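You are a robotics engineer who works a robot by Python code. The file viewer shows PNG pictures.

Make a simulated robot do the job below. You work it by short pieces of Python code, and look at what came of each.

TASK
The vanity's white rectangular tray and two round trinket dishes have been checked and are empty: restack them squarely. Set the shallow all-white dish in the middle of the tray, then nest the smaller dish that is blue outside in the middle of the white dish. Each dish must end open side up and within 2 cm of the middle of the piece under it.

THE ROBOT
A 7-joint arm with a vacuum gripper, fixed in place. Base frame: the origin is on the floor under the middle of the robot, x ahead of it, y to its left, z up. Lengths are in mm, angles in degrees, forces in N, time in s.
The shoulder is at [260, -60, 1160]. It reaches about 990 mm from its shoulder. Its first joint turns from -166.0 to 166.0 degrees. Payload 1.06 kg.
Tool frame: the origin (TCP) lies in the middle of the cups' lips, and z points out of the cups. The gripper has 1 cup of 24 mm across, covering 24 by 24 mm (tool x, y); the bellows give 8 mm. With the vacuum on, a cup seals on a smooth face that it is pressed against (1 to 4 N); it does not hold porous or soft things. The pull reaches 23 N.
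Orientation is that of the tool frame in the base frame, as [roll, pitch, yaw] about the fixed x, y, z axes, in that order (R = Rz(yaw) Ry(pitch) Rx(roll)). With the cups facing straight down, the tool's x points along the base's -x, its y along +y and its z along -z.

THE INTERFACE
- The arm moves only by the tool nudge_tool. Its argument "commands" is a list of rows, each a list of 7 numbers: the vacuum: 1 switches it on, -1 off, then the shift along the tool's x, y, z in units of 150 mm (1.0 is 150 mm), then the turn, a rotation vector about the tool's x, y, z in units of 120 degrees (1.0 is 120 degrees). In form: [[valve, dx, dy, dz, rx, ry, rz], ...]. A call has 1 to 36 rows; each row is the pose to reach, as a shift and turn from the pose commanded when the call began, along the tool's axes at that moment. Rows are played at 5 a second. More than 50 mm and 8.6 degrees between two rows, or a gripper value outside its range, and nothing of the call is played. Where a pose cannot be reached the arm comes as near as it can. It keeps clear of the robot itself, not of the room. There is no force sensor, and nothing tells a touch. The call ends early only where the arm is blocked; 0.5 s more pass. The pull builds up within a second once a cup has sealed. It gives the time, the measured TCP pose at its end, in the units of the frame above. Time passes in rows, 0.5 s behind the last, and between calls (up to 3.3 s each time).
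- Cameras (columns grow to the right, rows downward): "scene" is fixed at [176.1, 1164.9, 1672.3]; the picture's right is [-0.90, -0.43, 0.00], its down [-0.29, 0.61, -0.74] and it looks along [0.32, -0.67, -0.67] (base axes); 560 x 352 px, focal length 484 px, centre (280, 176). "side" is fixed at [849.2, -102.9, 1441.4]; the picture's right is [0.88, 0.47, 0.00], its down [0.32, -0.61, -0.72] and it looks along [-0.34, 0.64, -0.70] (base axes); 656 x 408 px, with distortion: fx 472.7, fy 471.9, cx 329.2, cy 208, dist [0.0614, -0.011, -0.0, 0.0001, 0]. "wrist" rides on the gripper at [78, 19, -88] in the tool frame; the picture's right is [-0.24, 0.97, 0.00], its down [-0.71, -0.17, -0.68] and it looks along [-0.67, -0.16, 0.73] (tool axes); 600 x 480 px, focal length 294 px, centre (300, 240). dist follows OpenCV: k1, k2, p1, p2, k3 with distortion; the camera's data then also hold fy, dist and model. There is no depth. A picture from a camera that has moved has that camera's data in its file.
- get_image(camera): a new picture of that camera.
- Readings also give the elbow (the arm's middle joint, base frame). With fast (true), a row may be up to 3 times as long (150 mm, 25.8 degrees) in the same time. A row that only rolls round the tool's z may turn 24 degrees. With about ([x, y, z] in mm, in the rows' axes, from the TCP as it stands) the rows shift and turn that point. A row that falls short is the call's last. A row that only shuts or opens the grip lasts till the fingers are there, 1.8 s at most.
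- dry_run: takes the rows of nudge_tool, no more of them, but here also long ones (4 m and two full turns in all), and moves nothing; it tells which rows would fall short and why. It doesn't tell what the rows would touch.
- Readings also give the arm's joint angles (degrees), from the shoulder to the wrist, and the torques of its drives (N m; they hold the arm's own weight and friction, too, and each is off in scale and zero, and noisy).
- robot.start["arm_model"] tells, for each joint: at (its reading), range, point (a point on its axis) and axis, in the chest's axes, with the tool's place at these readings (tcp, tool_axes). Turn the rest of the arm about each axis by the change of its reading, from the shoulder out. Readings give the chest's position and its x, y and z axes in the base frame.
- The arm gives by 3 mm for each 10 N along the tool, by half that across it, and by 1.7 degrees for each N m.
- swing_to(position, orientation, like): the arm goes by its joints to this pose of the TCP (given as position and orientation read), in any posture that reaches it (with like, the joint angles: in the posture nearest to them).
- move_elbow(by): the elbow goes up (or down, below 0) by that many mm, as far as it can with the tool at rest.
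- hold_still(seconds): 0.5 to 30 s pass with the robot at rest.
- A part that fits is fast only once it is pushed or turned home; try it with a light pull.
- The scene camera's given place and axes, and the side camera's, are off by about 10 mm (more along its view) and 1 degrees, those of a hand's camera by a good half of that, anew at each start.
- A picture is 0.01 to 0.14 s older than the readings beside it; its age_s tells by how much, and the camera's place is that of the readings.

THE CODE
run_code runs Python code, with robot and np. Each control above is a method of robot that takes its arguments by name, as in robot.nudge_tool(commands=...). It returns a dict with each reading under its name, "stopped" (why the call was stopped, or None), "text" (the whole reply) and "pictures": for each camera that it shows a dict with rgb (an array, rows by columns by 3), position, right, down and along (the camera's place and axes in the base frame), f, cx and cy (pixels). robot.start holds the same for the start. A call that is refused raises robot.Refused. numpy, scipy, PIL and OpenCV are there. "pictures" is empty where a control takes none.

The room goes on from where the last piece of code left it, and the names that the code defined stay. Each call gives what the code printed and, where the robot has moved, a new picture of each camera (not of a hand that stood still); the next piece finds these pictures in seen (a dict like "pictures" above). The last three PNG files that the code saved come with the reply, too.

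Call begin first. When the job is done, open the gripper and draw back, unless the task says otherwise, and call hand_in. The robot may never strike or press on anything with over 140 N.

Request:
begin()

```text
The code runs in /workdir/runs/start0.
clock: 0.0
position: [262.8, 522.1, 979.5]
orientation: [-179.9, 0.1, -179.9]
joint angles: [-97.4, 43.3, -1.2, 96.6, 1.3, 40.1, 95.5]
joint torques: [1.25, -17.97, -3.13, -10.1, -0.39, -0.01, -0.12]
elbow: [219.4, 248.6, 1434.2]
chest position: [260.4, 2.2, 1159.6]
chest axes: [[1.0, 0.0004, -0.0007], [-0.0004, 1.0, -0.0009], [0.0007, 0.0009, 1.0]]
at 0 s; pictures: scene, wrist, side
```

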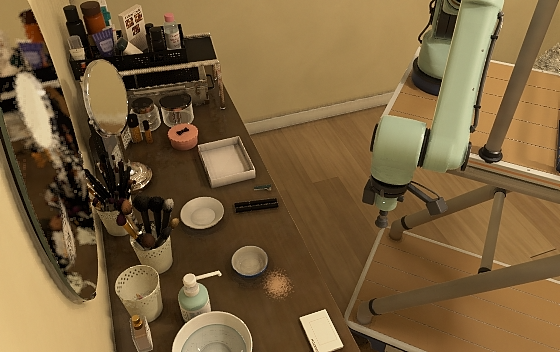

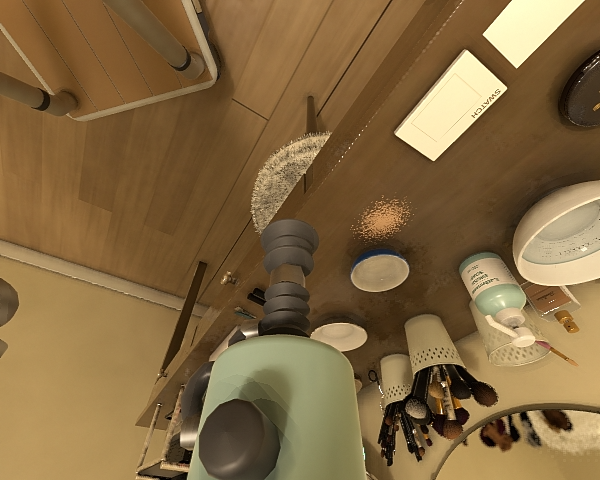

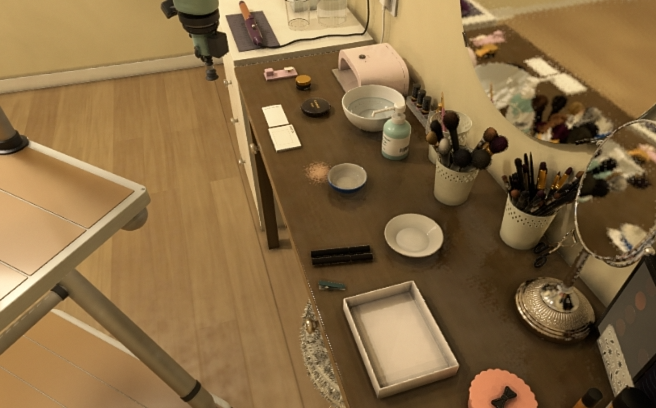

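```python
import numpy as np, cv2, json
from PIL import Image
s=robot.start
for k,v in s.items():
    if k!='pictures': print(k, v)
for k,p in s['pictures'].items():
    print(k,{a:(b if a!='rgb' else b.shape) for a,b in p.items()})
def save(p,name,sc=2,crop=None):
    a=p['rgb']
    if crop: a=a[crop[1]:crop[3],crop[0]:crop[2]]
    Image.fromarray(a).resize((a.shape[1]*sc,a.shape[0]*sc),Image.BICUBIC).save(name)
for k,p in s['pictures'].items(): save(p,k+'.png',2)
```

```text
stopped None
text clock: 0.0
position: [262.8, 522.1, 979.5]
orientation: [-179.9, 0.1, -179.9]
joint angles: [-97.4, 43.3, -1.2, 96.6, 1.3, 40.1, 95.5]
joint torques: [1.25, -17.97, -3.13, -10.1, -0.39, -0.01, -0.12]
elbow: [219.4, 248.6, 1434.2]
chest position: [260.4, 2.2, 1159.6]
chest axes: [[1.0, 0.0004, -0.0007], [-0.0004, 1.0, -0.0009], [0.0007, 0.0009, 1.0]]
clock 0.0
position [262.8, 522.1, 979.5]
orientation [-179.9, 0.1, -179.9]
joint angles [-97.4, 43.3, -1.2, 96.6, 1.3, 40.1, 95.5]
joint torques [1.25, -17.97, -3.13, -10.1, -0.39, -0.01, -0.12]
elbow [219.4, 248.6, 1434.2]
chest position [260.4, 2.2, 1159.6]
chest axes [[1.0, 0.0004, -0.0007], [-0.0004, 1.0, -0.0009], [0.0007, 0.0009, 1.0]]
arm_model {'at': [-97.41, 43.26, -1.18, 96.61, 1.25, 40.14, 95.54], 'range': [[-164.0, 164.0], [-84.0, 118.0], [-147.0, 147.0], [2.0, 147.0], [-164.0, 164.0], [-115.0, 115.0], [-172.0, 172.0]], 'point': [[-0.7, -60.9, -149.5], [-0.8, -61.0, 0.5], [-11.8, 23.2, 90.8], [-40.4, 248.3, 274.7], [-51.5, 353.6, 210.6], [0.7, 520.4, 20.2], [0.8, 520.4, -49.8]], 'axis': [[0.0007, 0.0009, -1.0], [-0.9917, -0.1289, -0.0008], [-0.0888, 0.6789, 0.7288], [-0.9934, -0.114, -0.0149], [-0.0622, 0.6423, -0.7639], [-0.9952, -0.0974, -0.0008], [0.0007, 0.0009, -1.0]], 'slides': [False, False, False, False, False, False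, False], 'tcp': [0.9, 520.6, -177.8], 'tool_axes': [[-1.0, -0.0008, -0.0007], [-0.0008, 1.0, 0.0009], [0.0007, 0.0009, -1.0]]}
scene {'position': array([ 176.1, 1164.9, 1672.3]), 'right': array([-0.9039, -0.4278,  0.    ]), 'down': array([-0.2875,  0.6074, -0.7405]), 'along': array([ 0.3168, -0.6693, -0.672 ]), 'f': 483.6, 'cx': 280.0, 'cy': 176.0, 'age_s': 0.08, 'rgb': (352, 560, 3)}
wrist {'position': array([ 184.5,  540.6, 1069.5]), 'right': array([ 0.2322,  0.9727, -0.0023]), 'down': array([ 0.7089, -0.1675,  0.6851]), 'along': array([ 0.666 , -0.1607, -0.7284]), 'f': 293.8, 'cx': 300.0, 'cy': 240.0, 'age_s': 0.034, 'rgb': (480, 600, 3)}
side {'position': array([ 849.2, -102.9, 1441.4]), 'right': array([0.8842, 0.467 , 0.    ]), 'down': array([ 0.3247, -0.6147, -0.7188]), 'along': array([-0.3357,  0.6356, -0.6952]), 'f': 472.7, 'cx': 329.2, 'cy': 208.0, 'fy': 471.9, 'dist': array([ 0.0614, -0.011 , -0.    ,  0.0001,  0.    ]), 'model': 'radial', 'age_s': 0.085, 'rgb': (408, 656, 3)}
at 0 s; pictures: scene.png, wrist.png, side.png
```

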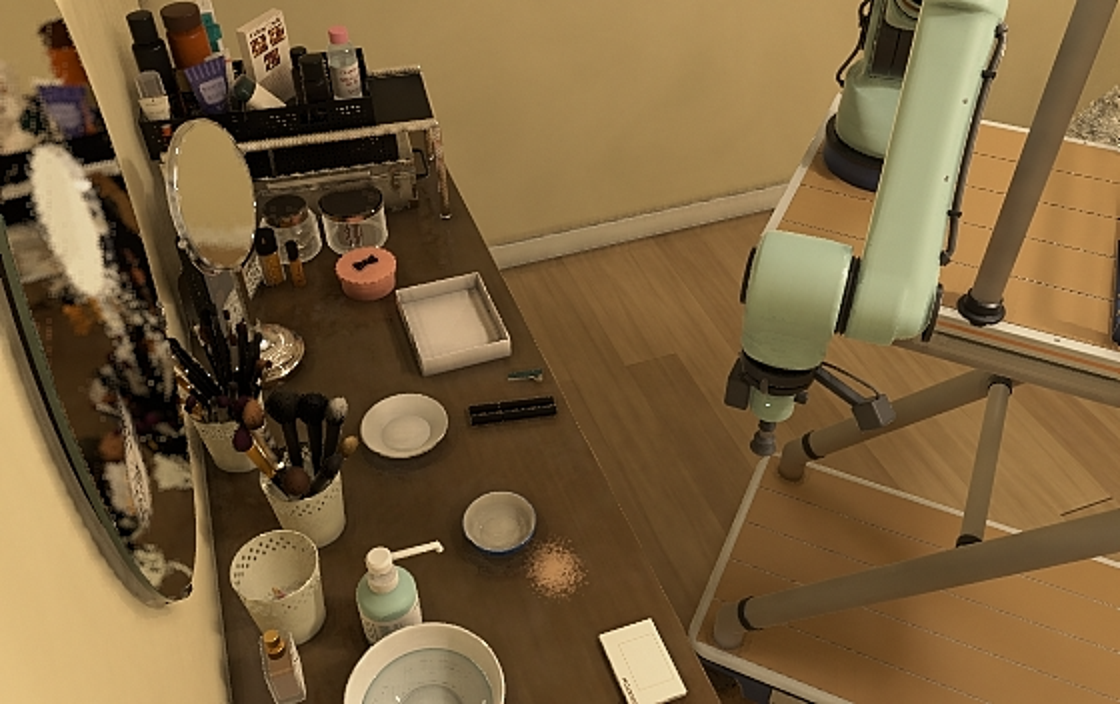

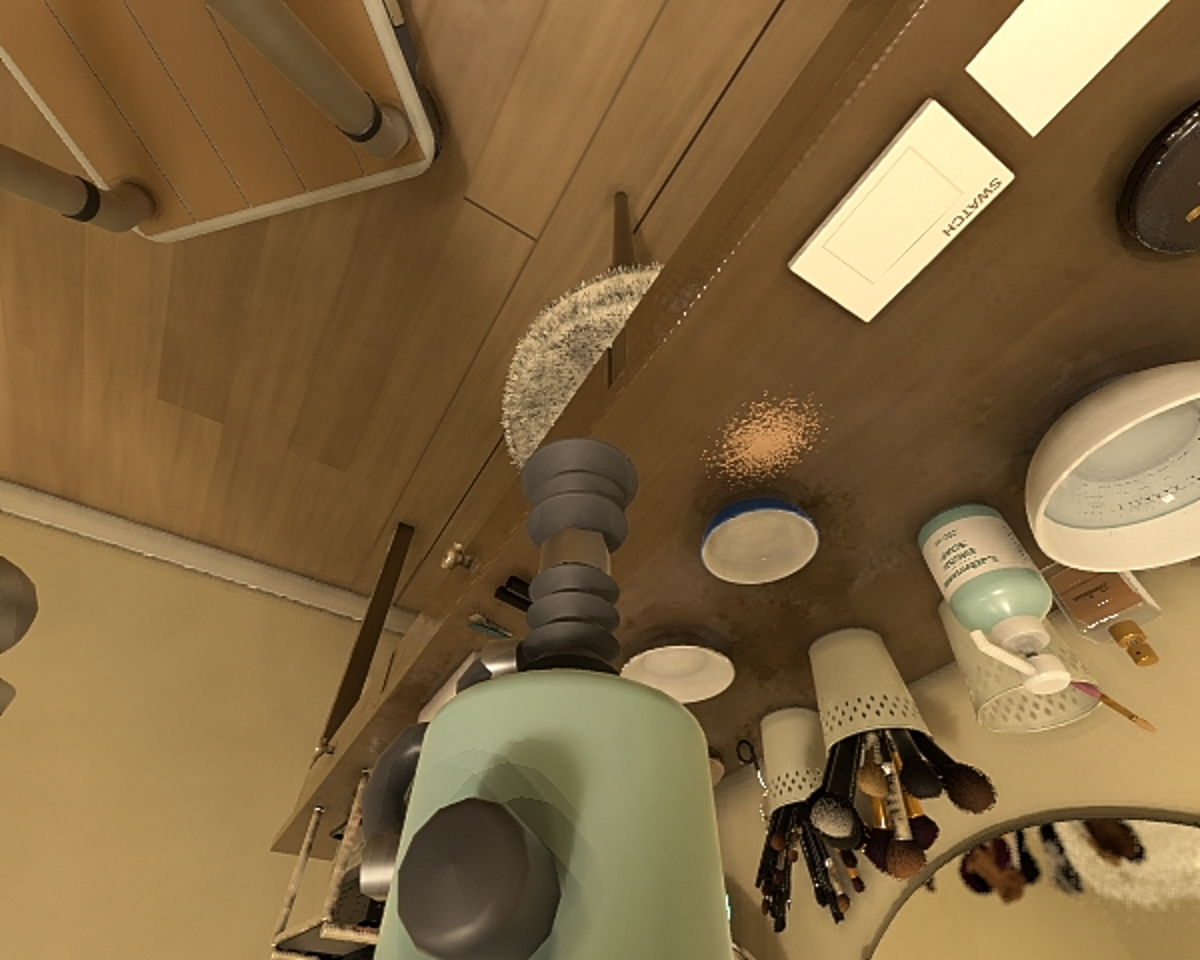

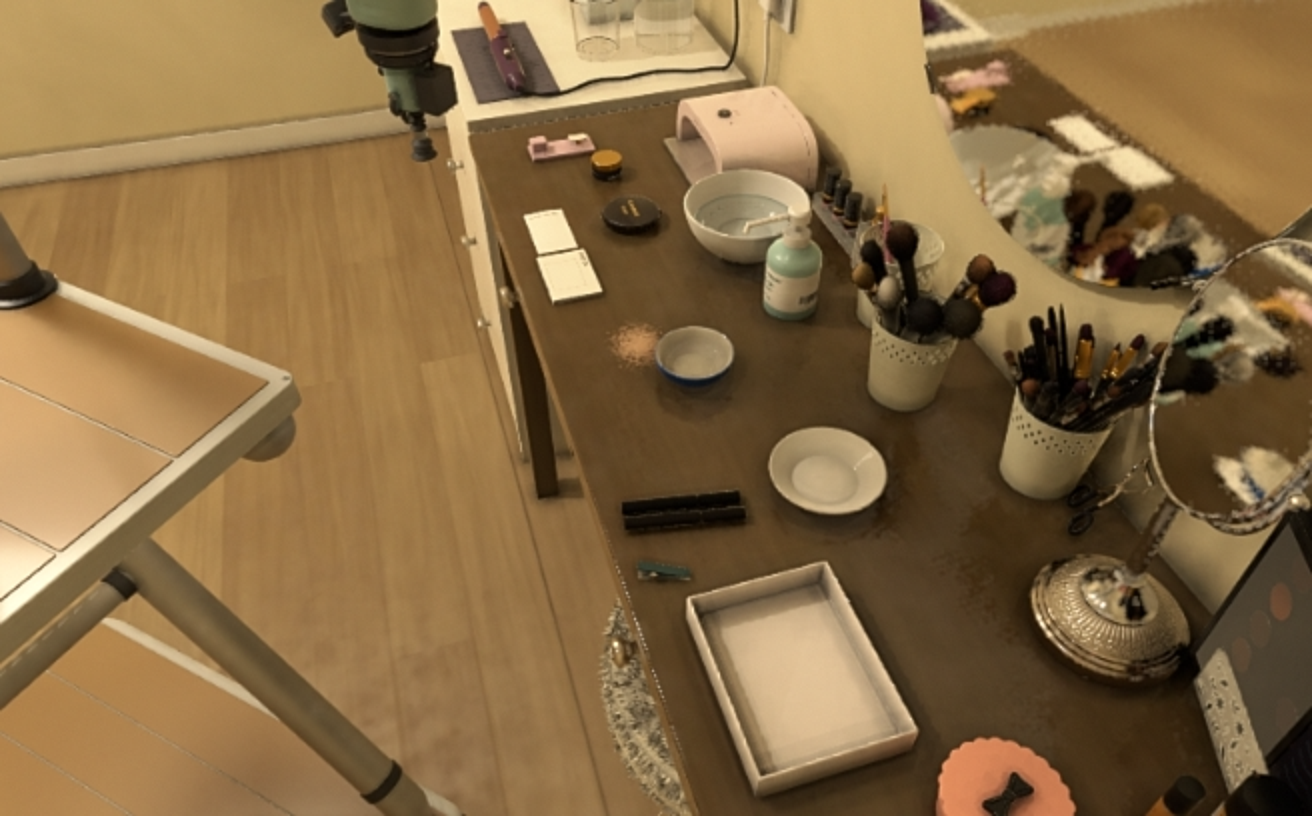

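```python
from scipy.spatial.transform import Rotation as Rot
def Kd(p):
    K=np.array([[p['f'],0,p['cx']],[0,p.get('fy',p['f']),p['cy']],[0,0,1.]])
    return K,np.array(p.get('dist',np.zeros(5)),float)
def axes(p):
    M=np.array([p['right'],p['down'],p['along']],float).T
    U,_,Vt=np.linalg.svd(M); return U@Vt
def ray(p,uv):
    K,d=Kd(p); x=cv2.undistortPoints(np.array([[uv]],float),K,d)[0,0]
    v=axes(p)@np.array([x[0],x[1],1]); return np.array(p['position'],float),v/np.linalg.norm(v)
def proj(p,X):
    K,d=Kd(p); X=np.atleast_2d(X).astype(float)
    c=(X-p['position'])@axes(p)
    return cv2.projectPoints(c,np.zeros(3),np.zeros(3),K,d)[0][:,0]
def tri(obs):
    A=np.zeros((3,3));b=np.zeros(3);rs=[]
    for p,uv in obs:
        o,v=ray(p,uv);M=np.eye(3)-np.outer(v,v);A+=M;b+=M@o;rs.append((o,M))
    X=np.linalg.solve(A,b); return X.round(1),[round(float(np.linalg.norm(M@(X-o))),1) for o,M in rs]
def onz(p,uv,z):
    o,v=ray(p,uv); return o+v*(z-o[2])/v[2]
P=s['pictures'];sc,sd,wr=P['scene'],P['side'],P['wrist']
print('blue',tri([(sc,(249.7,260.5)),(sd,(347.4,176.5)),(wr,(380,273))]))
print('white',tri([(sc,(202,212.7)),(sd,(414,235.5)),(wr,(339,336))]))
for a,b in [((255.5,170),(343,299)),((211,180.5),(412.5,281)),((198,145),(458.5,365)),((239.7,136.5),(378,391))]:
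    print('tray',tri([(sc,a),(sd,b)]))
print('powder',tri([(sc,(278,284.5)),(sd,(317.5,172)),(wr,(383,218))]))
print('tcp',tri([(sc,(381.5,224)),(sd,(212,77.5))]))
print(proj(sc,s['position']),proj(sd,s['position']),proj(wr,s['position']))
```

```text
blue (array([527.7, 580.2, 798.2]), [0.8, 5.2, 5.6])
white (array([708.3, 494.9, 790.1]), [1.7, 4.7, 5.5])
tray (array([658.2, 304.4, 801.3]), [1.0, 1.0])
tray (array([745.2, 391.7, 801. ]), [0.5, 0.5])
tray (array([856.1, 280.3, 803.2]), [0.2, 0.2])
tray (array([769. , 191.6, 800.9]), [0.8, 0.8])
powder (array([449.6, 593.3, 771. ]), [1.9, 4.4, 5.6])
tcp (array([266.1, 523.7, 988.7]), [0.5, 0.5])
[[382.98921426 227.14904681]] [[211.23937516  81.94219589]] [[300.9567604  232.56360569]]
at 0 s; pictures: none, as the robot has not moved
```

```python
print('mirror top',tri([(sc,(101,60)),(sd,(650,120))]))
print('mirror base',tri([(sc,(135,172)),(sd,(558,298))]))
print('brush cup',tri([(sc,(168.5,204.5)),(sd,(444,146))]))
print('pump',tri([(sc,(219,273.5)),(sd,(374,112.5))]))
print('pink',tri([(sc,(183,131)),(sd,(504,397))]))
state={'pos':np.array(s['position']),'R':Rot.from_euler('xyz',s['orientation'],degrees=True).as_matrix(),'valve':-1}
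def Rdown(yaw): return Rot.from_euler('xyz',[180,0,yaw],degrees=True).as_matrix()
def rows_to(pos,R=None,step=30,astep=6,valve=None,frm=None):
    p0,R0=(state['pos'],state['R']) if frm is None else frm
    if R is None: R=R0
    v=state['valve'] if valve is None else valve
    d=R0.T@(np.array(pos,float)-p0); rv=Rot.from_matrix(R0.T@R).as_rotvec(degrees=True)
    n=int(max(1,np.ceil(np.linalg.norm(d)/step),np.ceil(np.linalg.norm(rv)/astep)))
    return [[v,*(d*i/n/150),*(rv*i/n/120)] for i in range(1,n+1)]
def show(r):
    print({k:r[k] for k in ['clock','position','orientation','joint angles','joint torques','stopped'] if k in r})
log=[]
def go(pos,R=None,step=30,astep=6,valve=None,quiet=False):
    rows=rows_to(pos,R,step,astep,valve)
    assert len(rows)<=36,len(rows)
    r=robot.nudge_tool(commands=[[float(x) for x in row] for row in rows])
    state['pos']=np.array(pos,float)
    if R is not None: state['R']=R
    if valve is not None: state['valve']=valve
    if not quiet: show(r)
    log.append(r)
    if r['stopped']: print('STOPPED',r['text'])
    return r
for pos,yaw in [((520,570,950),180),((690,480,950),180),((750,290,950),180)]:
    rr=robot.dry_run(commands=[[float(x) for x in row] for row in rows_to(pos,Rdown(yaw))])
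    print(rr['text'])
```

```text
mirror top (array([ 950.3,  459.1, 1140.9]), [0.0, 0.0])
mirror base (array([952.8, 456.4, 808.7]), [9.2, 9.2])
brush cup (array([707.4, 607.1, 925.8]), [1.0, 1.0])
pump (array([531.3, 697.6, 892.8]), [1.4, 1.4])
pink (array([921.4, 256.7, 816.4]), [0.5, 0.5])
every row is in reach
every row is in reach
every row is in reach
at 0 s; pictures: scene, wrist, side
```

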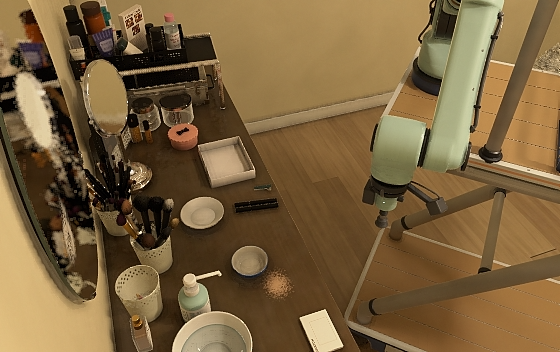

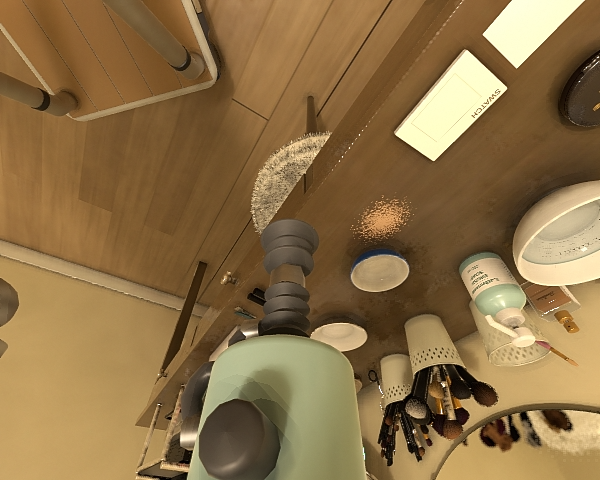

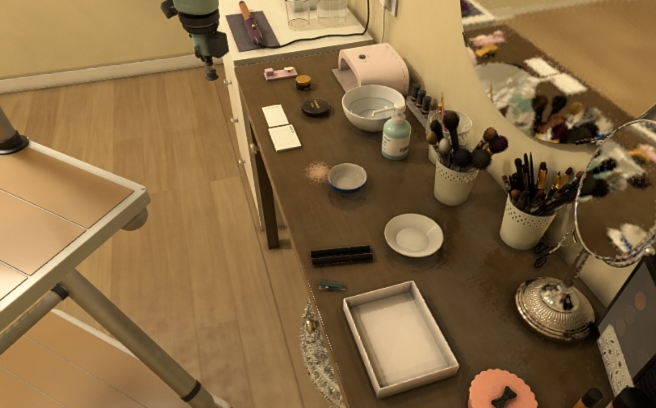

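```python
views=[dict(r=s,pics=s['pictures'])]
def look(r,names=('wrist',),sc_=2):
    views.append(dict(r=r,pics=r['pictures']))
    for n in names: save(r['pictures'][n],n+'.png',sc_)
r=go((520,560,940),Rdown(180)); look(r)
print(r['pictures'].keys())
```

```text
{'clock': 2.9, 'position': [517.4, 560.4, 940.0], 'orientation': [-179.9, 0.0, -179.9], 'joint angles': [-72.2, 56.5, 1.9, 75.7, -2.1, 47.9, 74.6], 'joint torques': [0.51, -20.62, -3.02, -10.71, -0.44, -0.02, -0.12], 'stopped': None}
Traceback (most recent call last):
  File "code4", line 6, in <module>
    r=go((520,560,940),Rdown(180)); look(r)
                                    ~~~~^^^
  File "code4", line 5, in look
    for n in names: save(r['pictures'][n],n+'.png',sc_)
                         ~~~~~~~~~~~~~^^^
KeyError: 'wrist'
at 3 s; pictures: scene, wrist, side
```

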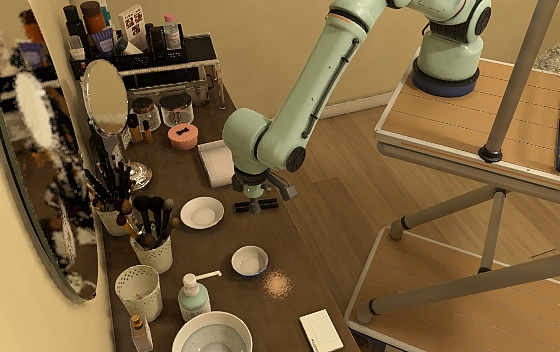

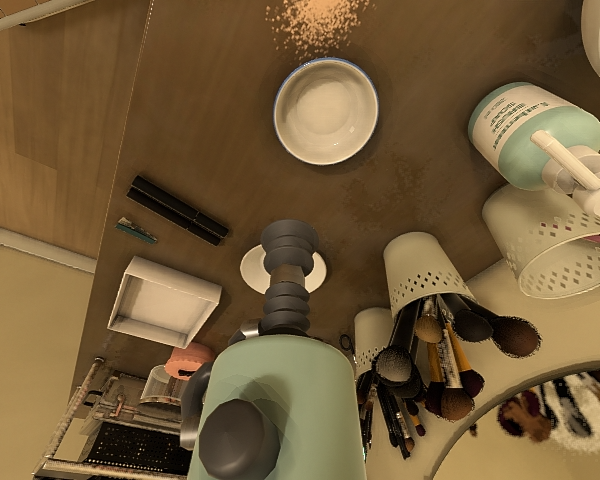

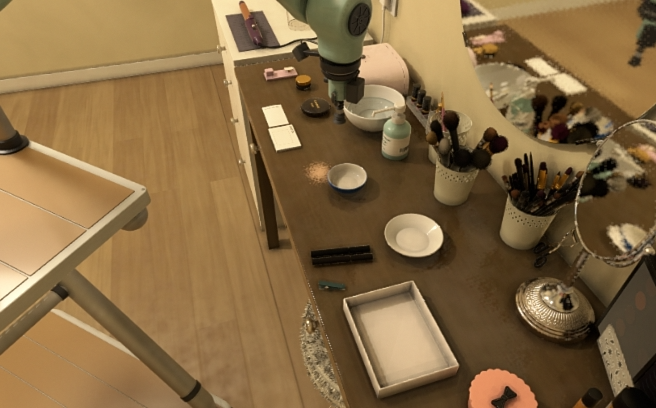

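```python
views=views[:1]
def snap(cams=('wrist','scene','side')):
    pics={}
    for c in cams:
        r=robot.get_image(camera=c); pics[c]=r['pictures'][c]
    views.append(dict(r=r,pics=pics)); return len(views)-1
i=snap(); print(views[i]['r']['text']); print({k:v for k,v in views[i]['pics']['wrist'].items() if k!='rgb'})
save(views[i]['pics']['wrist'],'w1.png')
r=go((600,470,940),Rdown(180)); i=snap(); show(views[i]['r']); save(views[i]['pics']['wrist'],'w2.png')
r=go((680,440,940),Rdown(180)); i=snap(); show(views[i]['r']); save(views[i]['pics']['wrist'],'w3.png')
```

```text
taken
{'position': array([ 440.7,  578.4, 1026.8]), 'right': array([ 0.2337,  0.9723, -0.0023]), 'down': array([ 0.7093, -0.1689,  0.6843]), 'along': array([ 0.665 , -0.1616, -0.7292]), 'f': 293.8, 'cx': 300.0, 'cy': 240.0, 'age_s': 0.05}
{'clock': 4.3, 'position': [601.4, 467.7, 940.1], 'orientation': [-180.0, 0.0, -179.9], 'joint angles': [-62.6, 51.6, 1.1, 86.6, -1.2, 41.9, 64.1], 'joint torques': [0.67, -19.05, -3.16, -9.99, -0.47, 0.07, -0.12], 'stopped': None}
{'stopped': None}
{'clock': 5.4, 'position': [681.4, 436.1, 941.9], 'orientation': [-179.9, 0.0, -179.9], 'joint angles': [-54.4, 53.9, 2.0, 81.0, -2.3, 45.2, 57.1], 'joint torques': [0.14, -20.27, -3.01, -10.55, -0.47, 0.02, -0.08], 'stopped': None}
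{'stopped': None}
at 5 s; pictures: scene, wrist, side, w1.png, w2.png, w3.png
```

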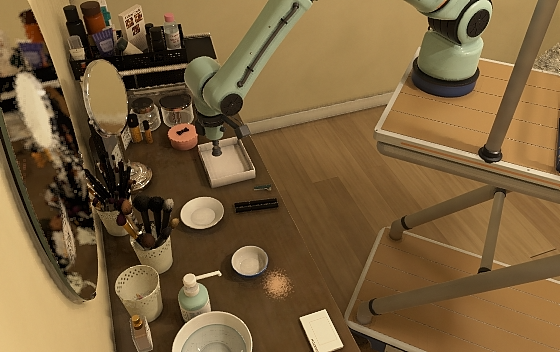

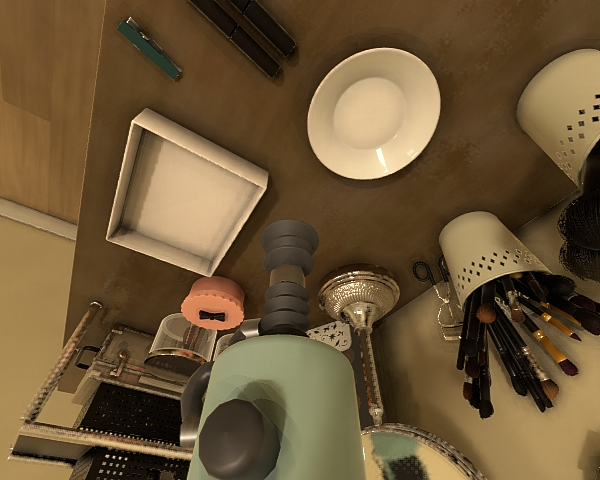

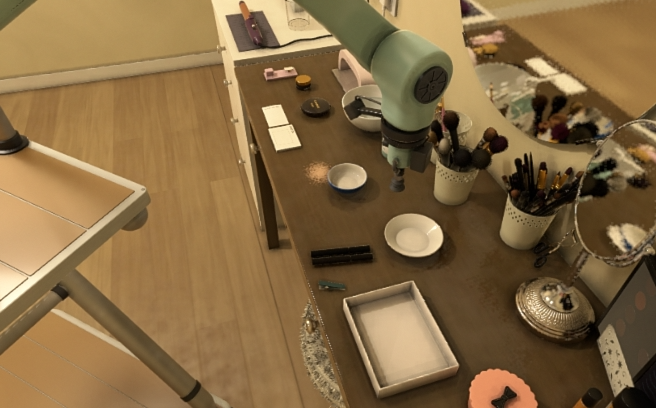

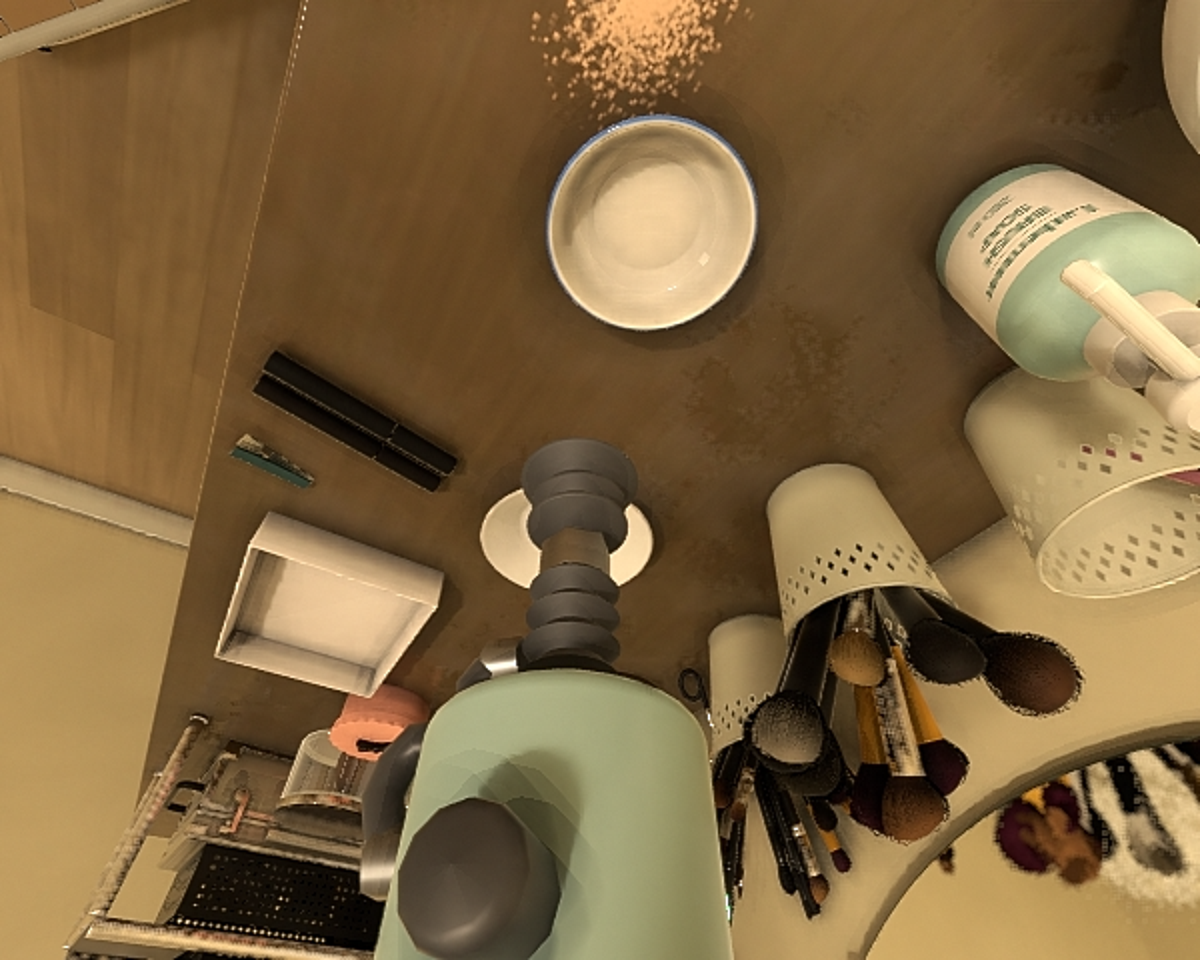

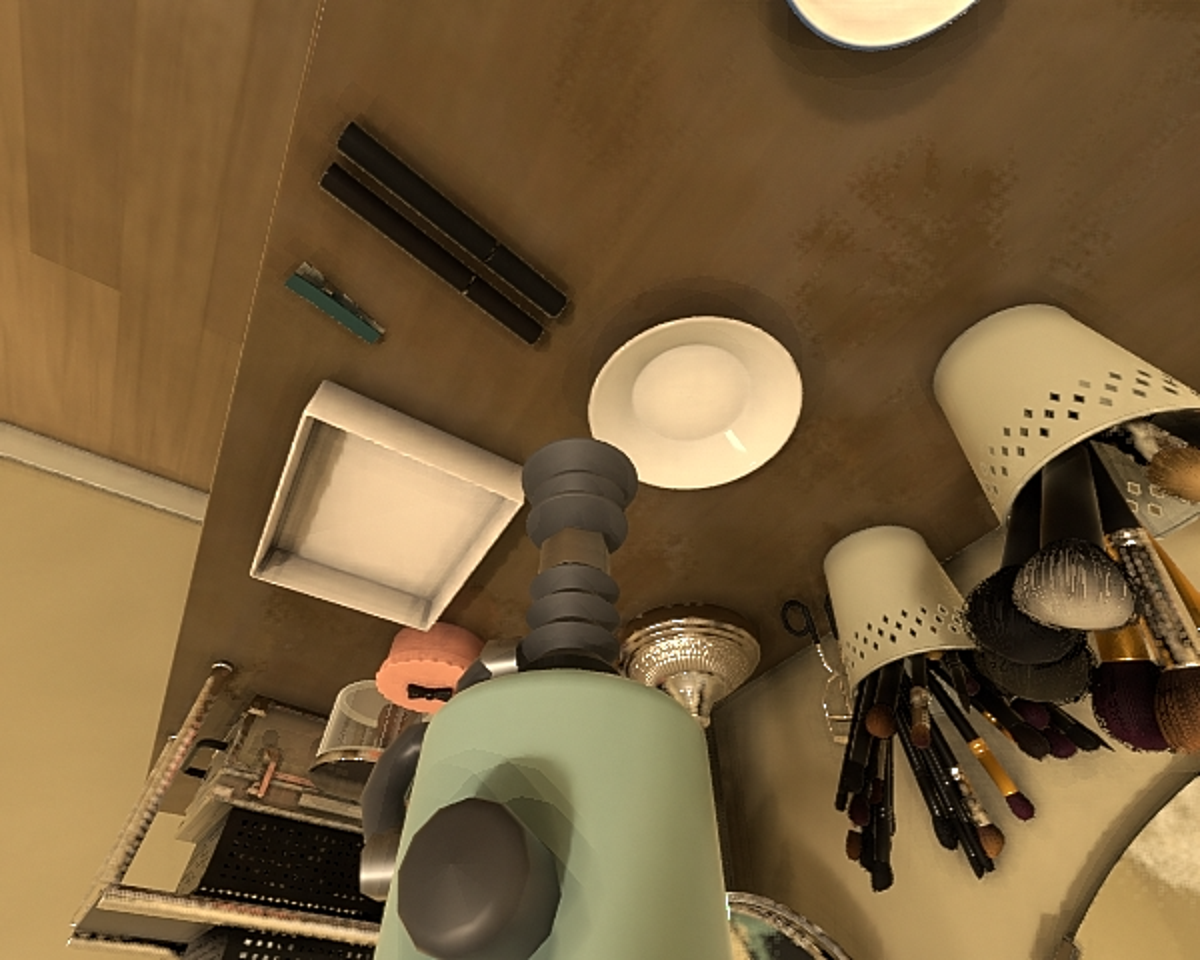

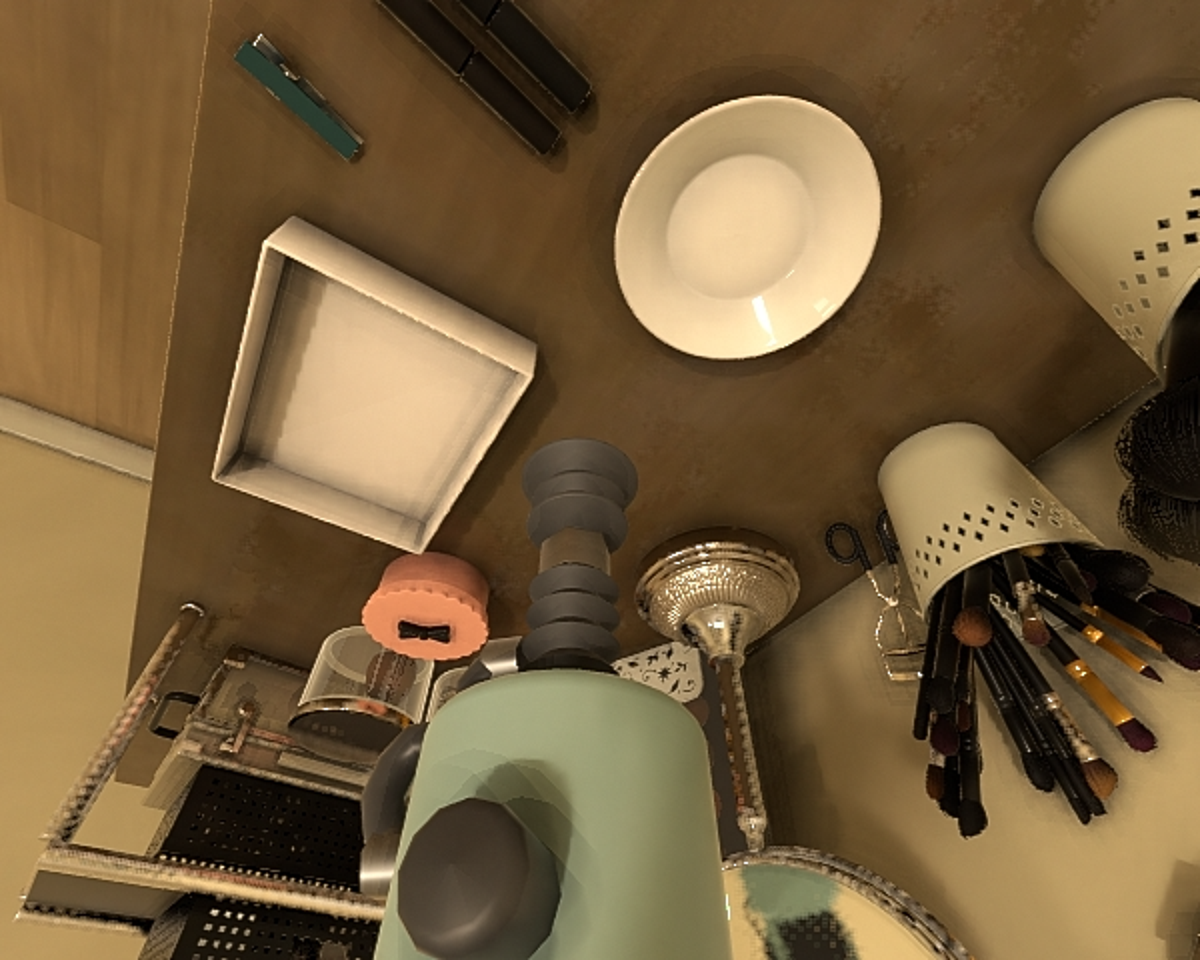

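```python
def gosnap(pos,yaw,name=None):
    r=go(pos,Rdown(yaw),quiet=True); r=robot.hold_still(seconds=0.5); show(r)
    i=snap(); views[i]['r']=r; views[i]['cmd']=(np.array(pos,float),Rdown(yaw))
    if name: save(views[i]['pics']['wrist'],name)
    return i
views[1]['cmd']=(np.array((520,560,940.)),Rdown(180));views[2]['cmd']=(np.array((600,470,940.)),Rdown(180));views[3]['cmd']=(np.array((680,440,940.)),Rdown(180))
views[0]['cmd']=(np.array(s['position']),Rdown(180))
gosnap((750,290,930),180,'w1.png')
gosnap((720,330,930),240,'w2.png')
gosnap((690,420,930),290,'w3.png')
```

```text
{'clock': 7.6, 'position': [749.1, 287.0, 932.1], 'orientation': [-179.9, 0.0, -180.0], 'joint angles': [-41.1, 49.4, 1.3, 93.3, -1.6, 37.4, 43.2], 'joint torques': [0.54, -18.37, -3.02, -9.69, -0.38, 0.05, -0.14], 'stopped': None}
{'clock': 10.6, 'position': [718.3, 328.3, 929.5], 'orientation': [179.6, 0.0, -120.0], 'joint angles': [-35.9, 49.2, 15.1, 96.5, -18.8, 36.8, 1.3], 'joint torques': [0.77, -18.4, -0.98, -9.43, -0.38, 0.02, -0.11], 'stopped': None}
{'clock': 13.2, 'position': [688.9, 419.4, 930.4], 'orientation': [179.7, 0.3, -70.0], 'joint angles': [-35.8, 55.1, 27.7, 88.8, -32.6, 44.5, -32.8], 'joint torques': [0.74, -19.6, 0.81, -9.36, -0.44, 0.04, -0.11], 'stopped': None}
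at 13 s; pictures: scene, wrist, side, w1.png, w2.png, w3.png
```

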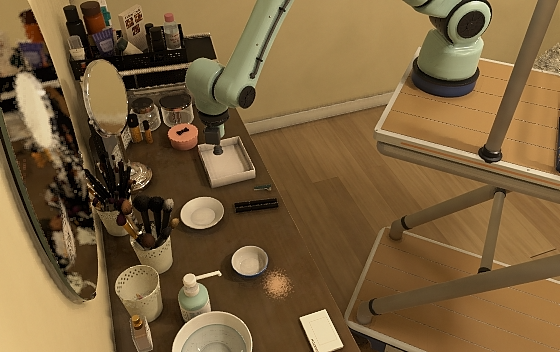

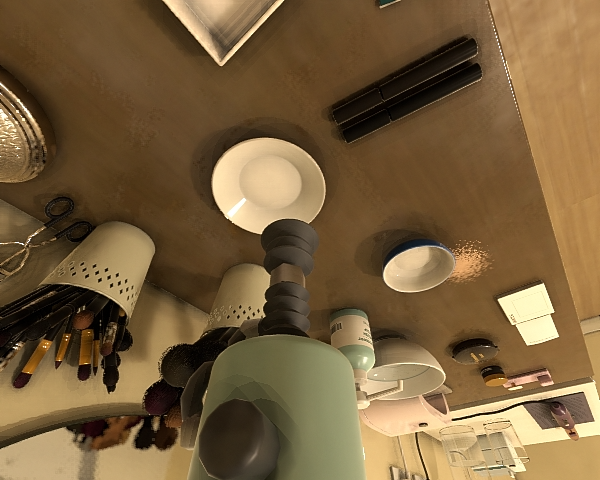

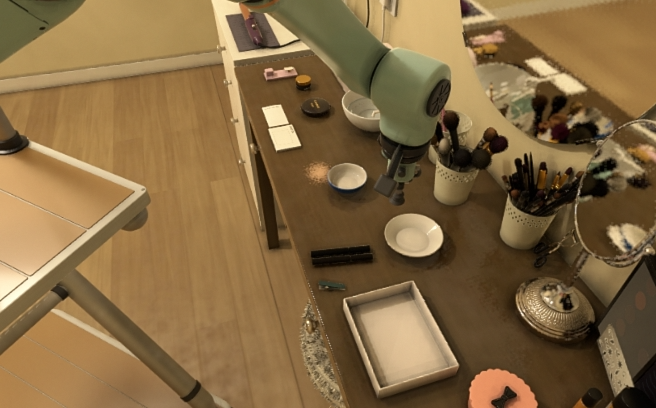

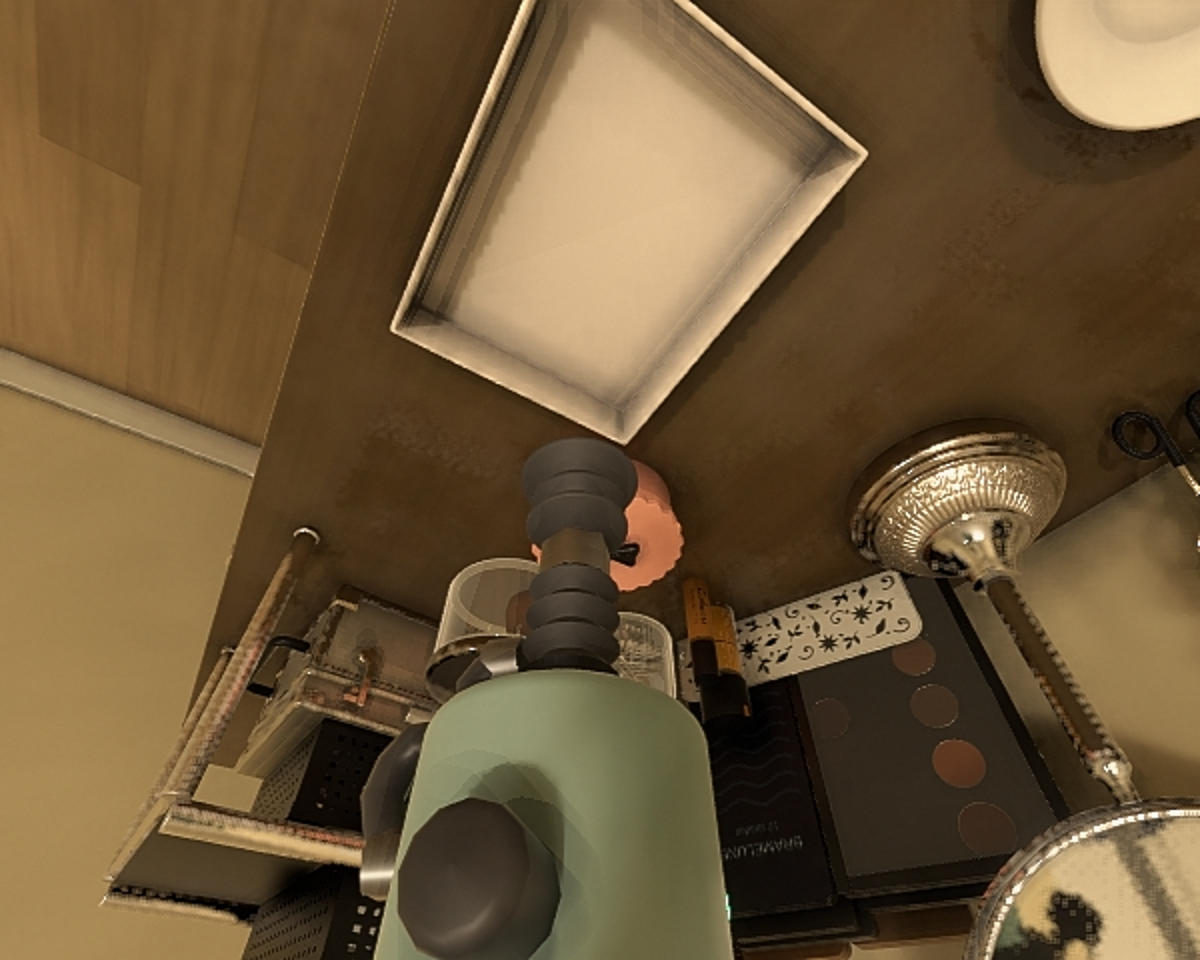

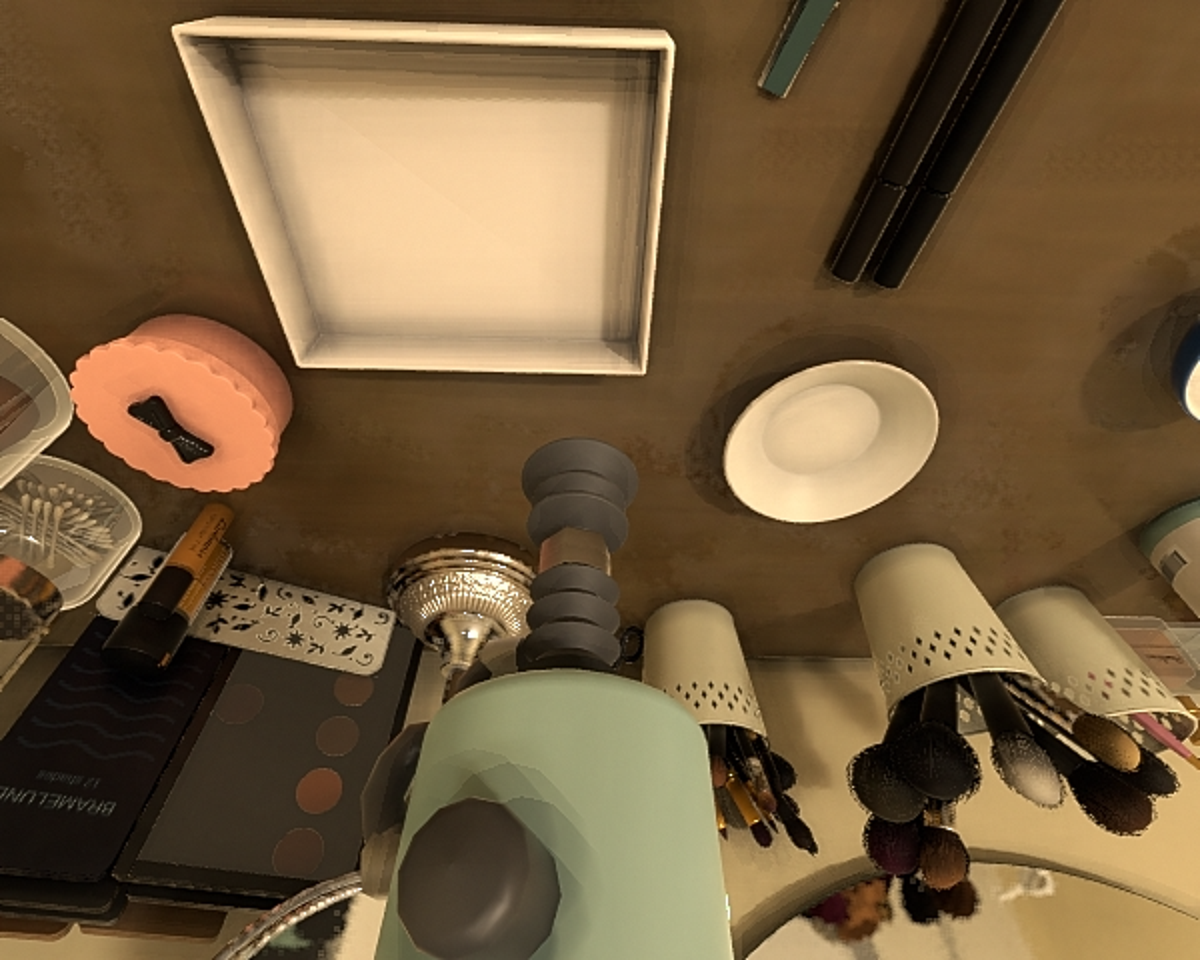

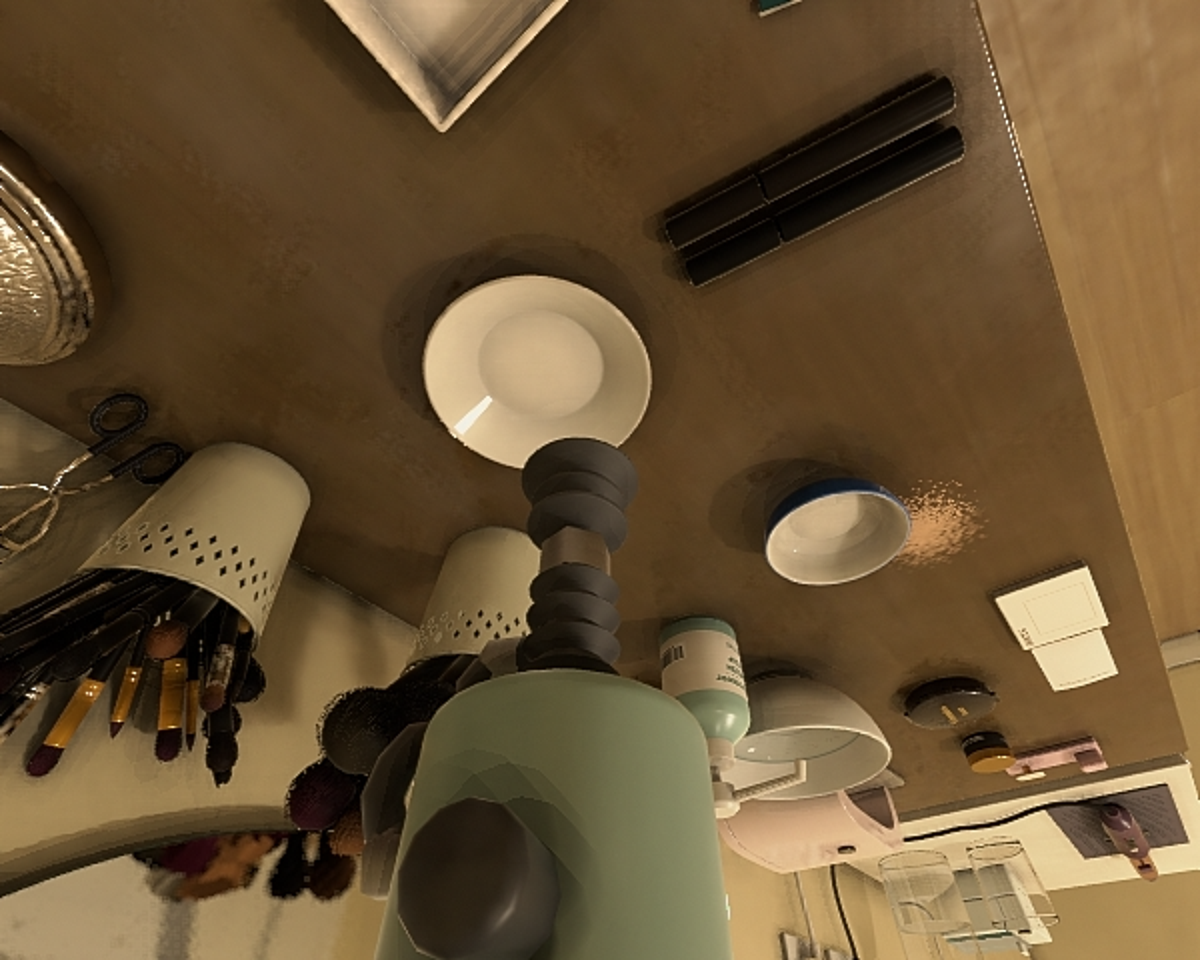

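```python
from scipy.optimize import least_squares
from scipy.ndimage import map_coordinates, gaussian_filter
corn={1:{0:(247,543),1:(443,574),2:(370,698),3:(215,657)},
2:{0:(303,413),2:(427,630),3:(250,575)},
3:{0:(263,243),1:(534,375),2:(419,554),3:(212,479)},
4:{1:(868,153),2:(625,446),3:(390,329)},
5:{3:(172,27),0:(675,42),1:(646,375),2:(298,367)},
6:{1:(442,132)}}
# rim ellipses: start from bounding guesses (centre, in 2x px)
def rim_points(p,c,rmin,rmax,n=48,excl=None):
    g=gaussian_filter(p['rgb'].astype(float).mean(2),0.6); pts=[]
    for a in np.linspace(0,2*np.pi,n,endpoint=False):
        rs=np.arange(rmin,rmax,0.1); x=c[0]+rs*np.cos(a); y=c[1]+rs*np.sin(a)
        if y.min()<1: continue
        v=map_coordinates(g,[y-.5,x-.5],order=1); d=v[10:]-v[:-10]; k=np.argmin(d)+5
        if excl is not None and excl(x[k],y[k]): continue
        pts.append((x[k],y[k]))
    return np.array(pts)
cupex=lambda x,y:(255<x<324 and y>214)
rims={'white':{},'blue':{}}
for v,c,a,b in [(2,(347.5,201),35,62),(3,(374,113.5),52,78),(5,(415.5,220.5),32,62),(6,(269,186),42,64)]:
    rims['white'][v]=rim_points(views[v]['pics']['wrist'],c,a,b,excl=cupex)
for v,c,a,b in [(0,(380,273),14,36),(1,(326,111.5),44,60),(6,(419,269),18,42)]:
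    rims['blue'][v]=rim_points(views[v]['pics']['wrist'],c,a,b)
tiles=[]
for k in rims:
    for v,pts in rims[k].items():
        im=cv2.resize(views[v]['pics']['wrist']['rgb'],None,fx=3,fy=3,interpolation=cv2.INTER_CUBIC)
        for q in pts: cv2.circle(im,(int(q[0]*3),int(q[1]*3)),2,(255,0,0),-1)
        c=(pts.mean(0)*3).astype(int); tiles.append(im[c[1]-220:c[1]+220,c[0]-220:c[0]+220])
tiles.append(tiles[0]*0)
Image.fromarray(np.vstack([np.hstack(tiles[:4]),np.hstack(tiles[4:])])).save('t.png')
```

```text
at 13 s; pictures: t.png
```

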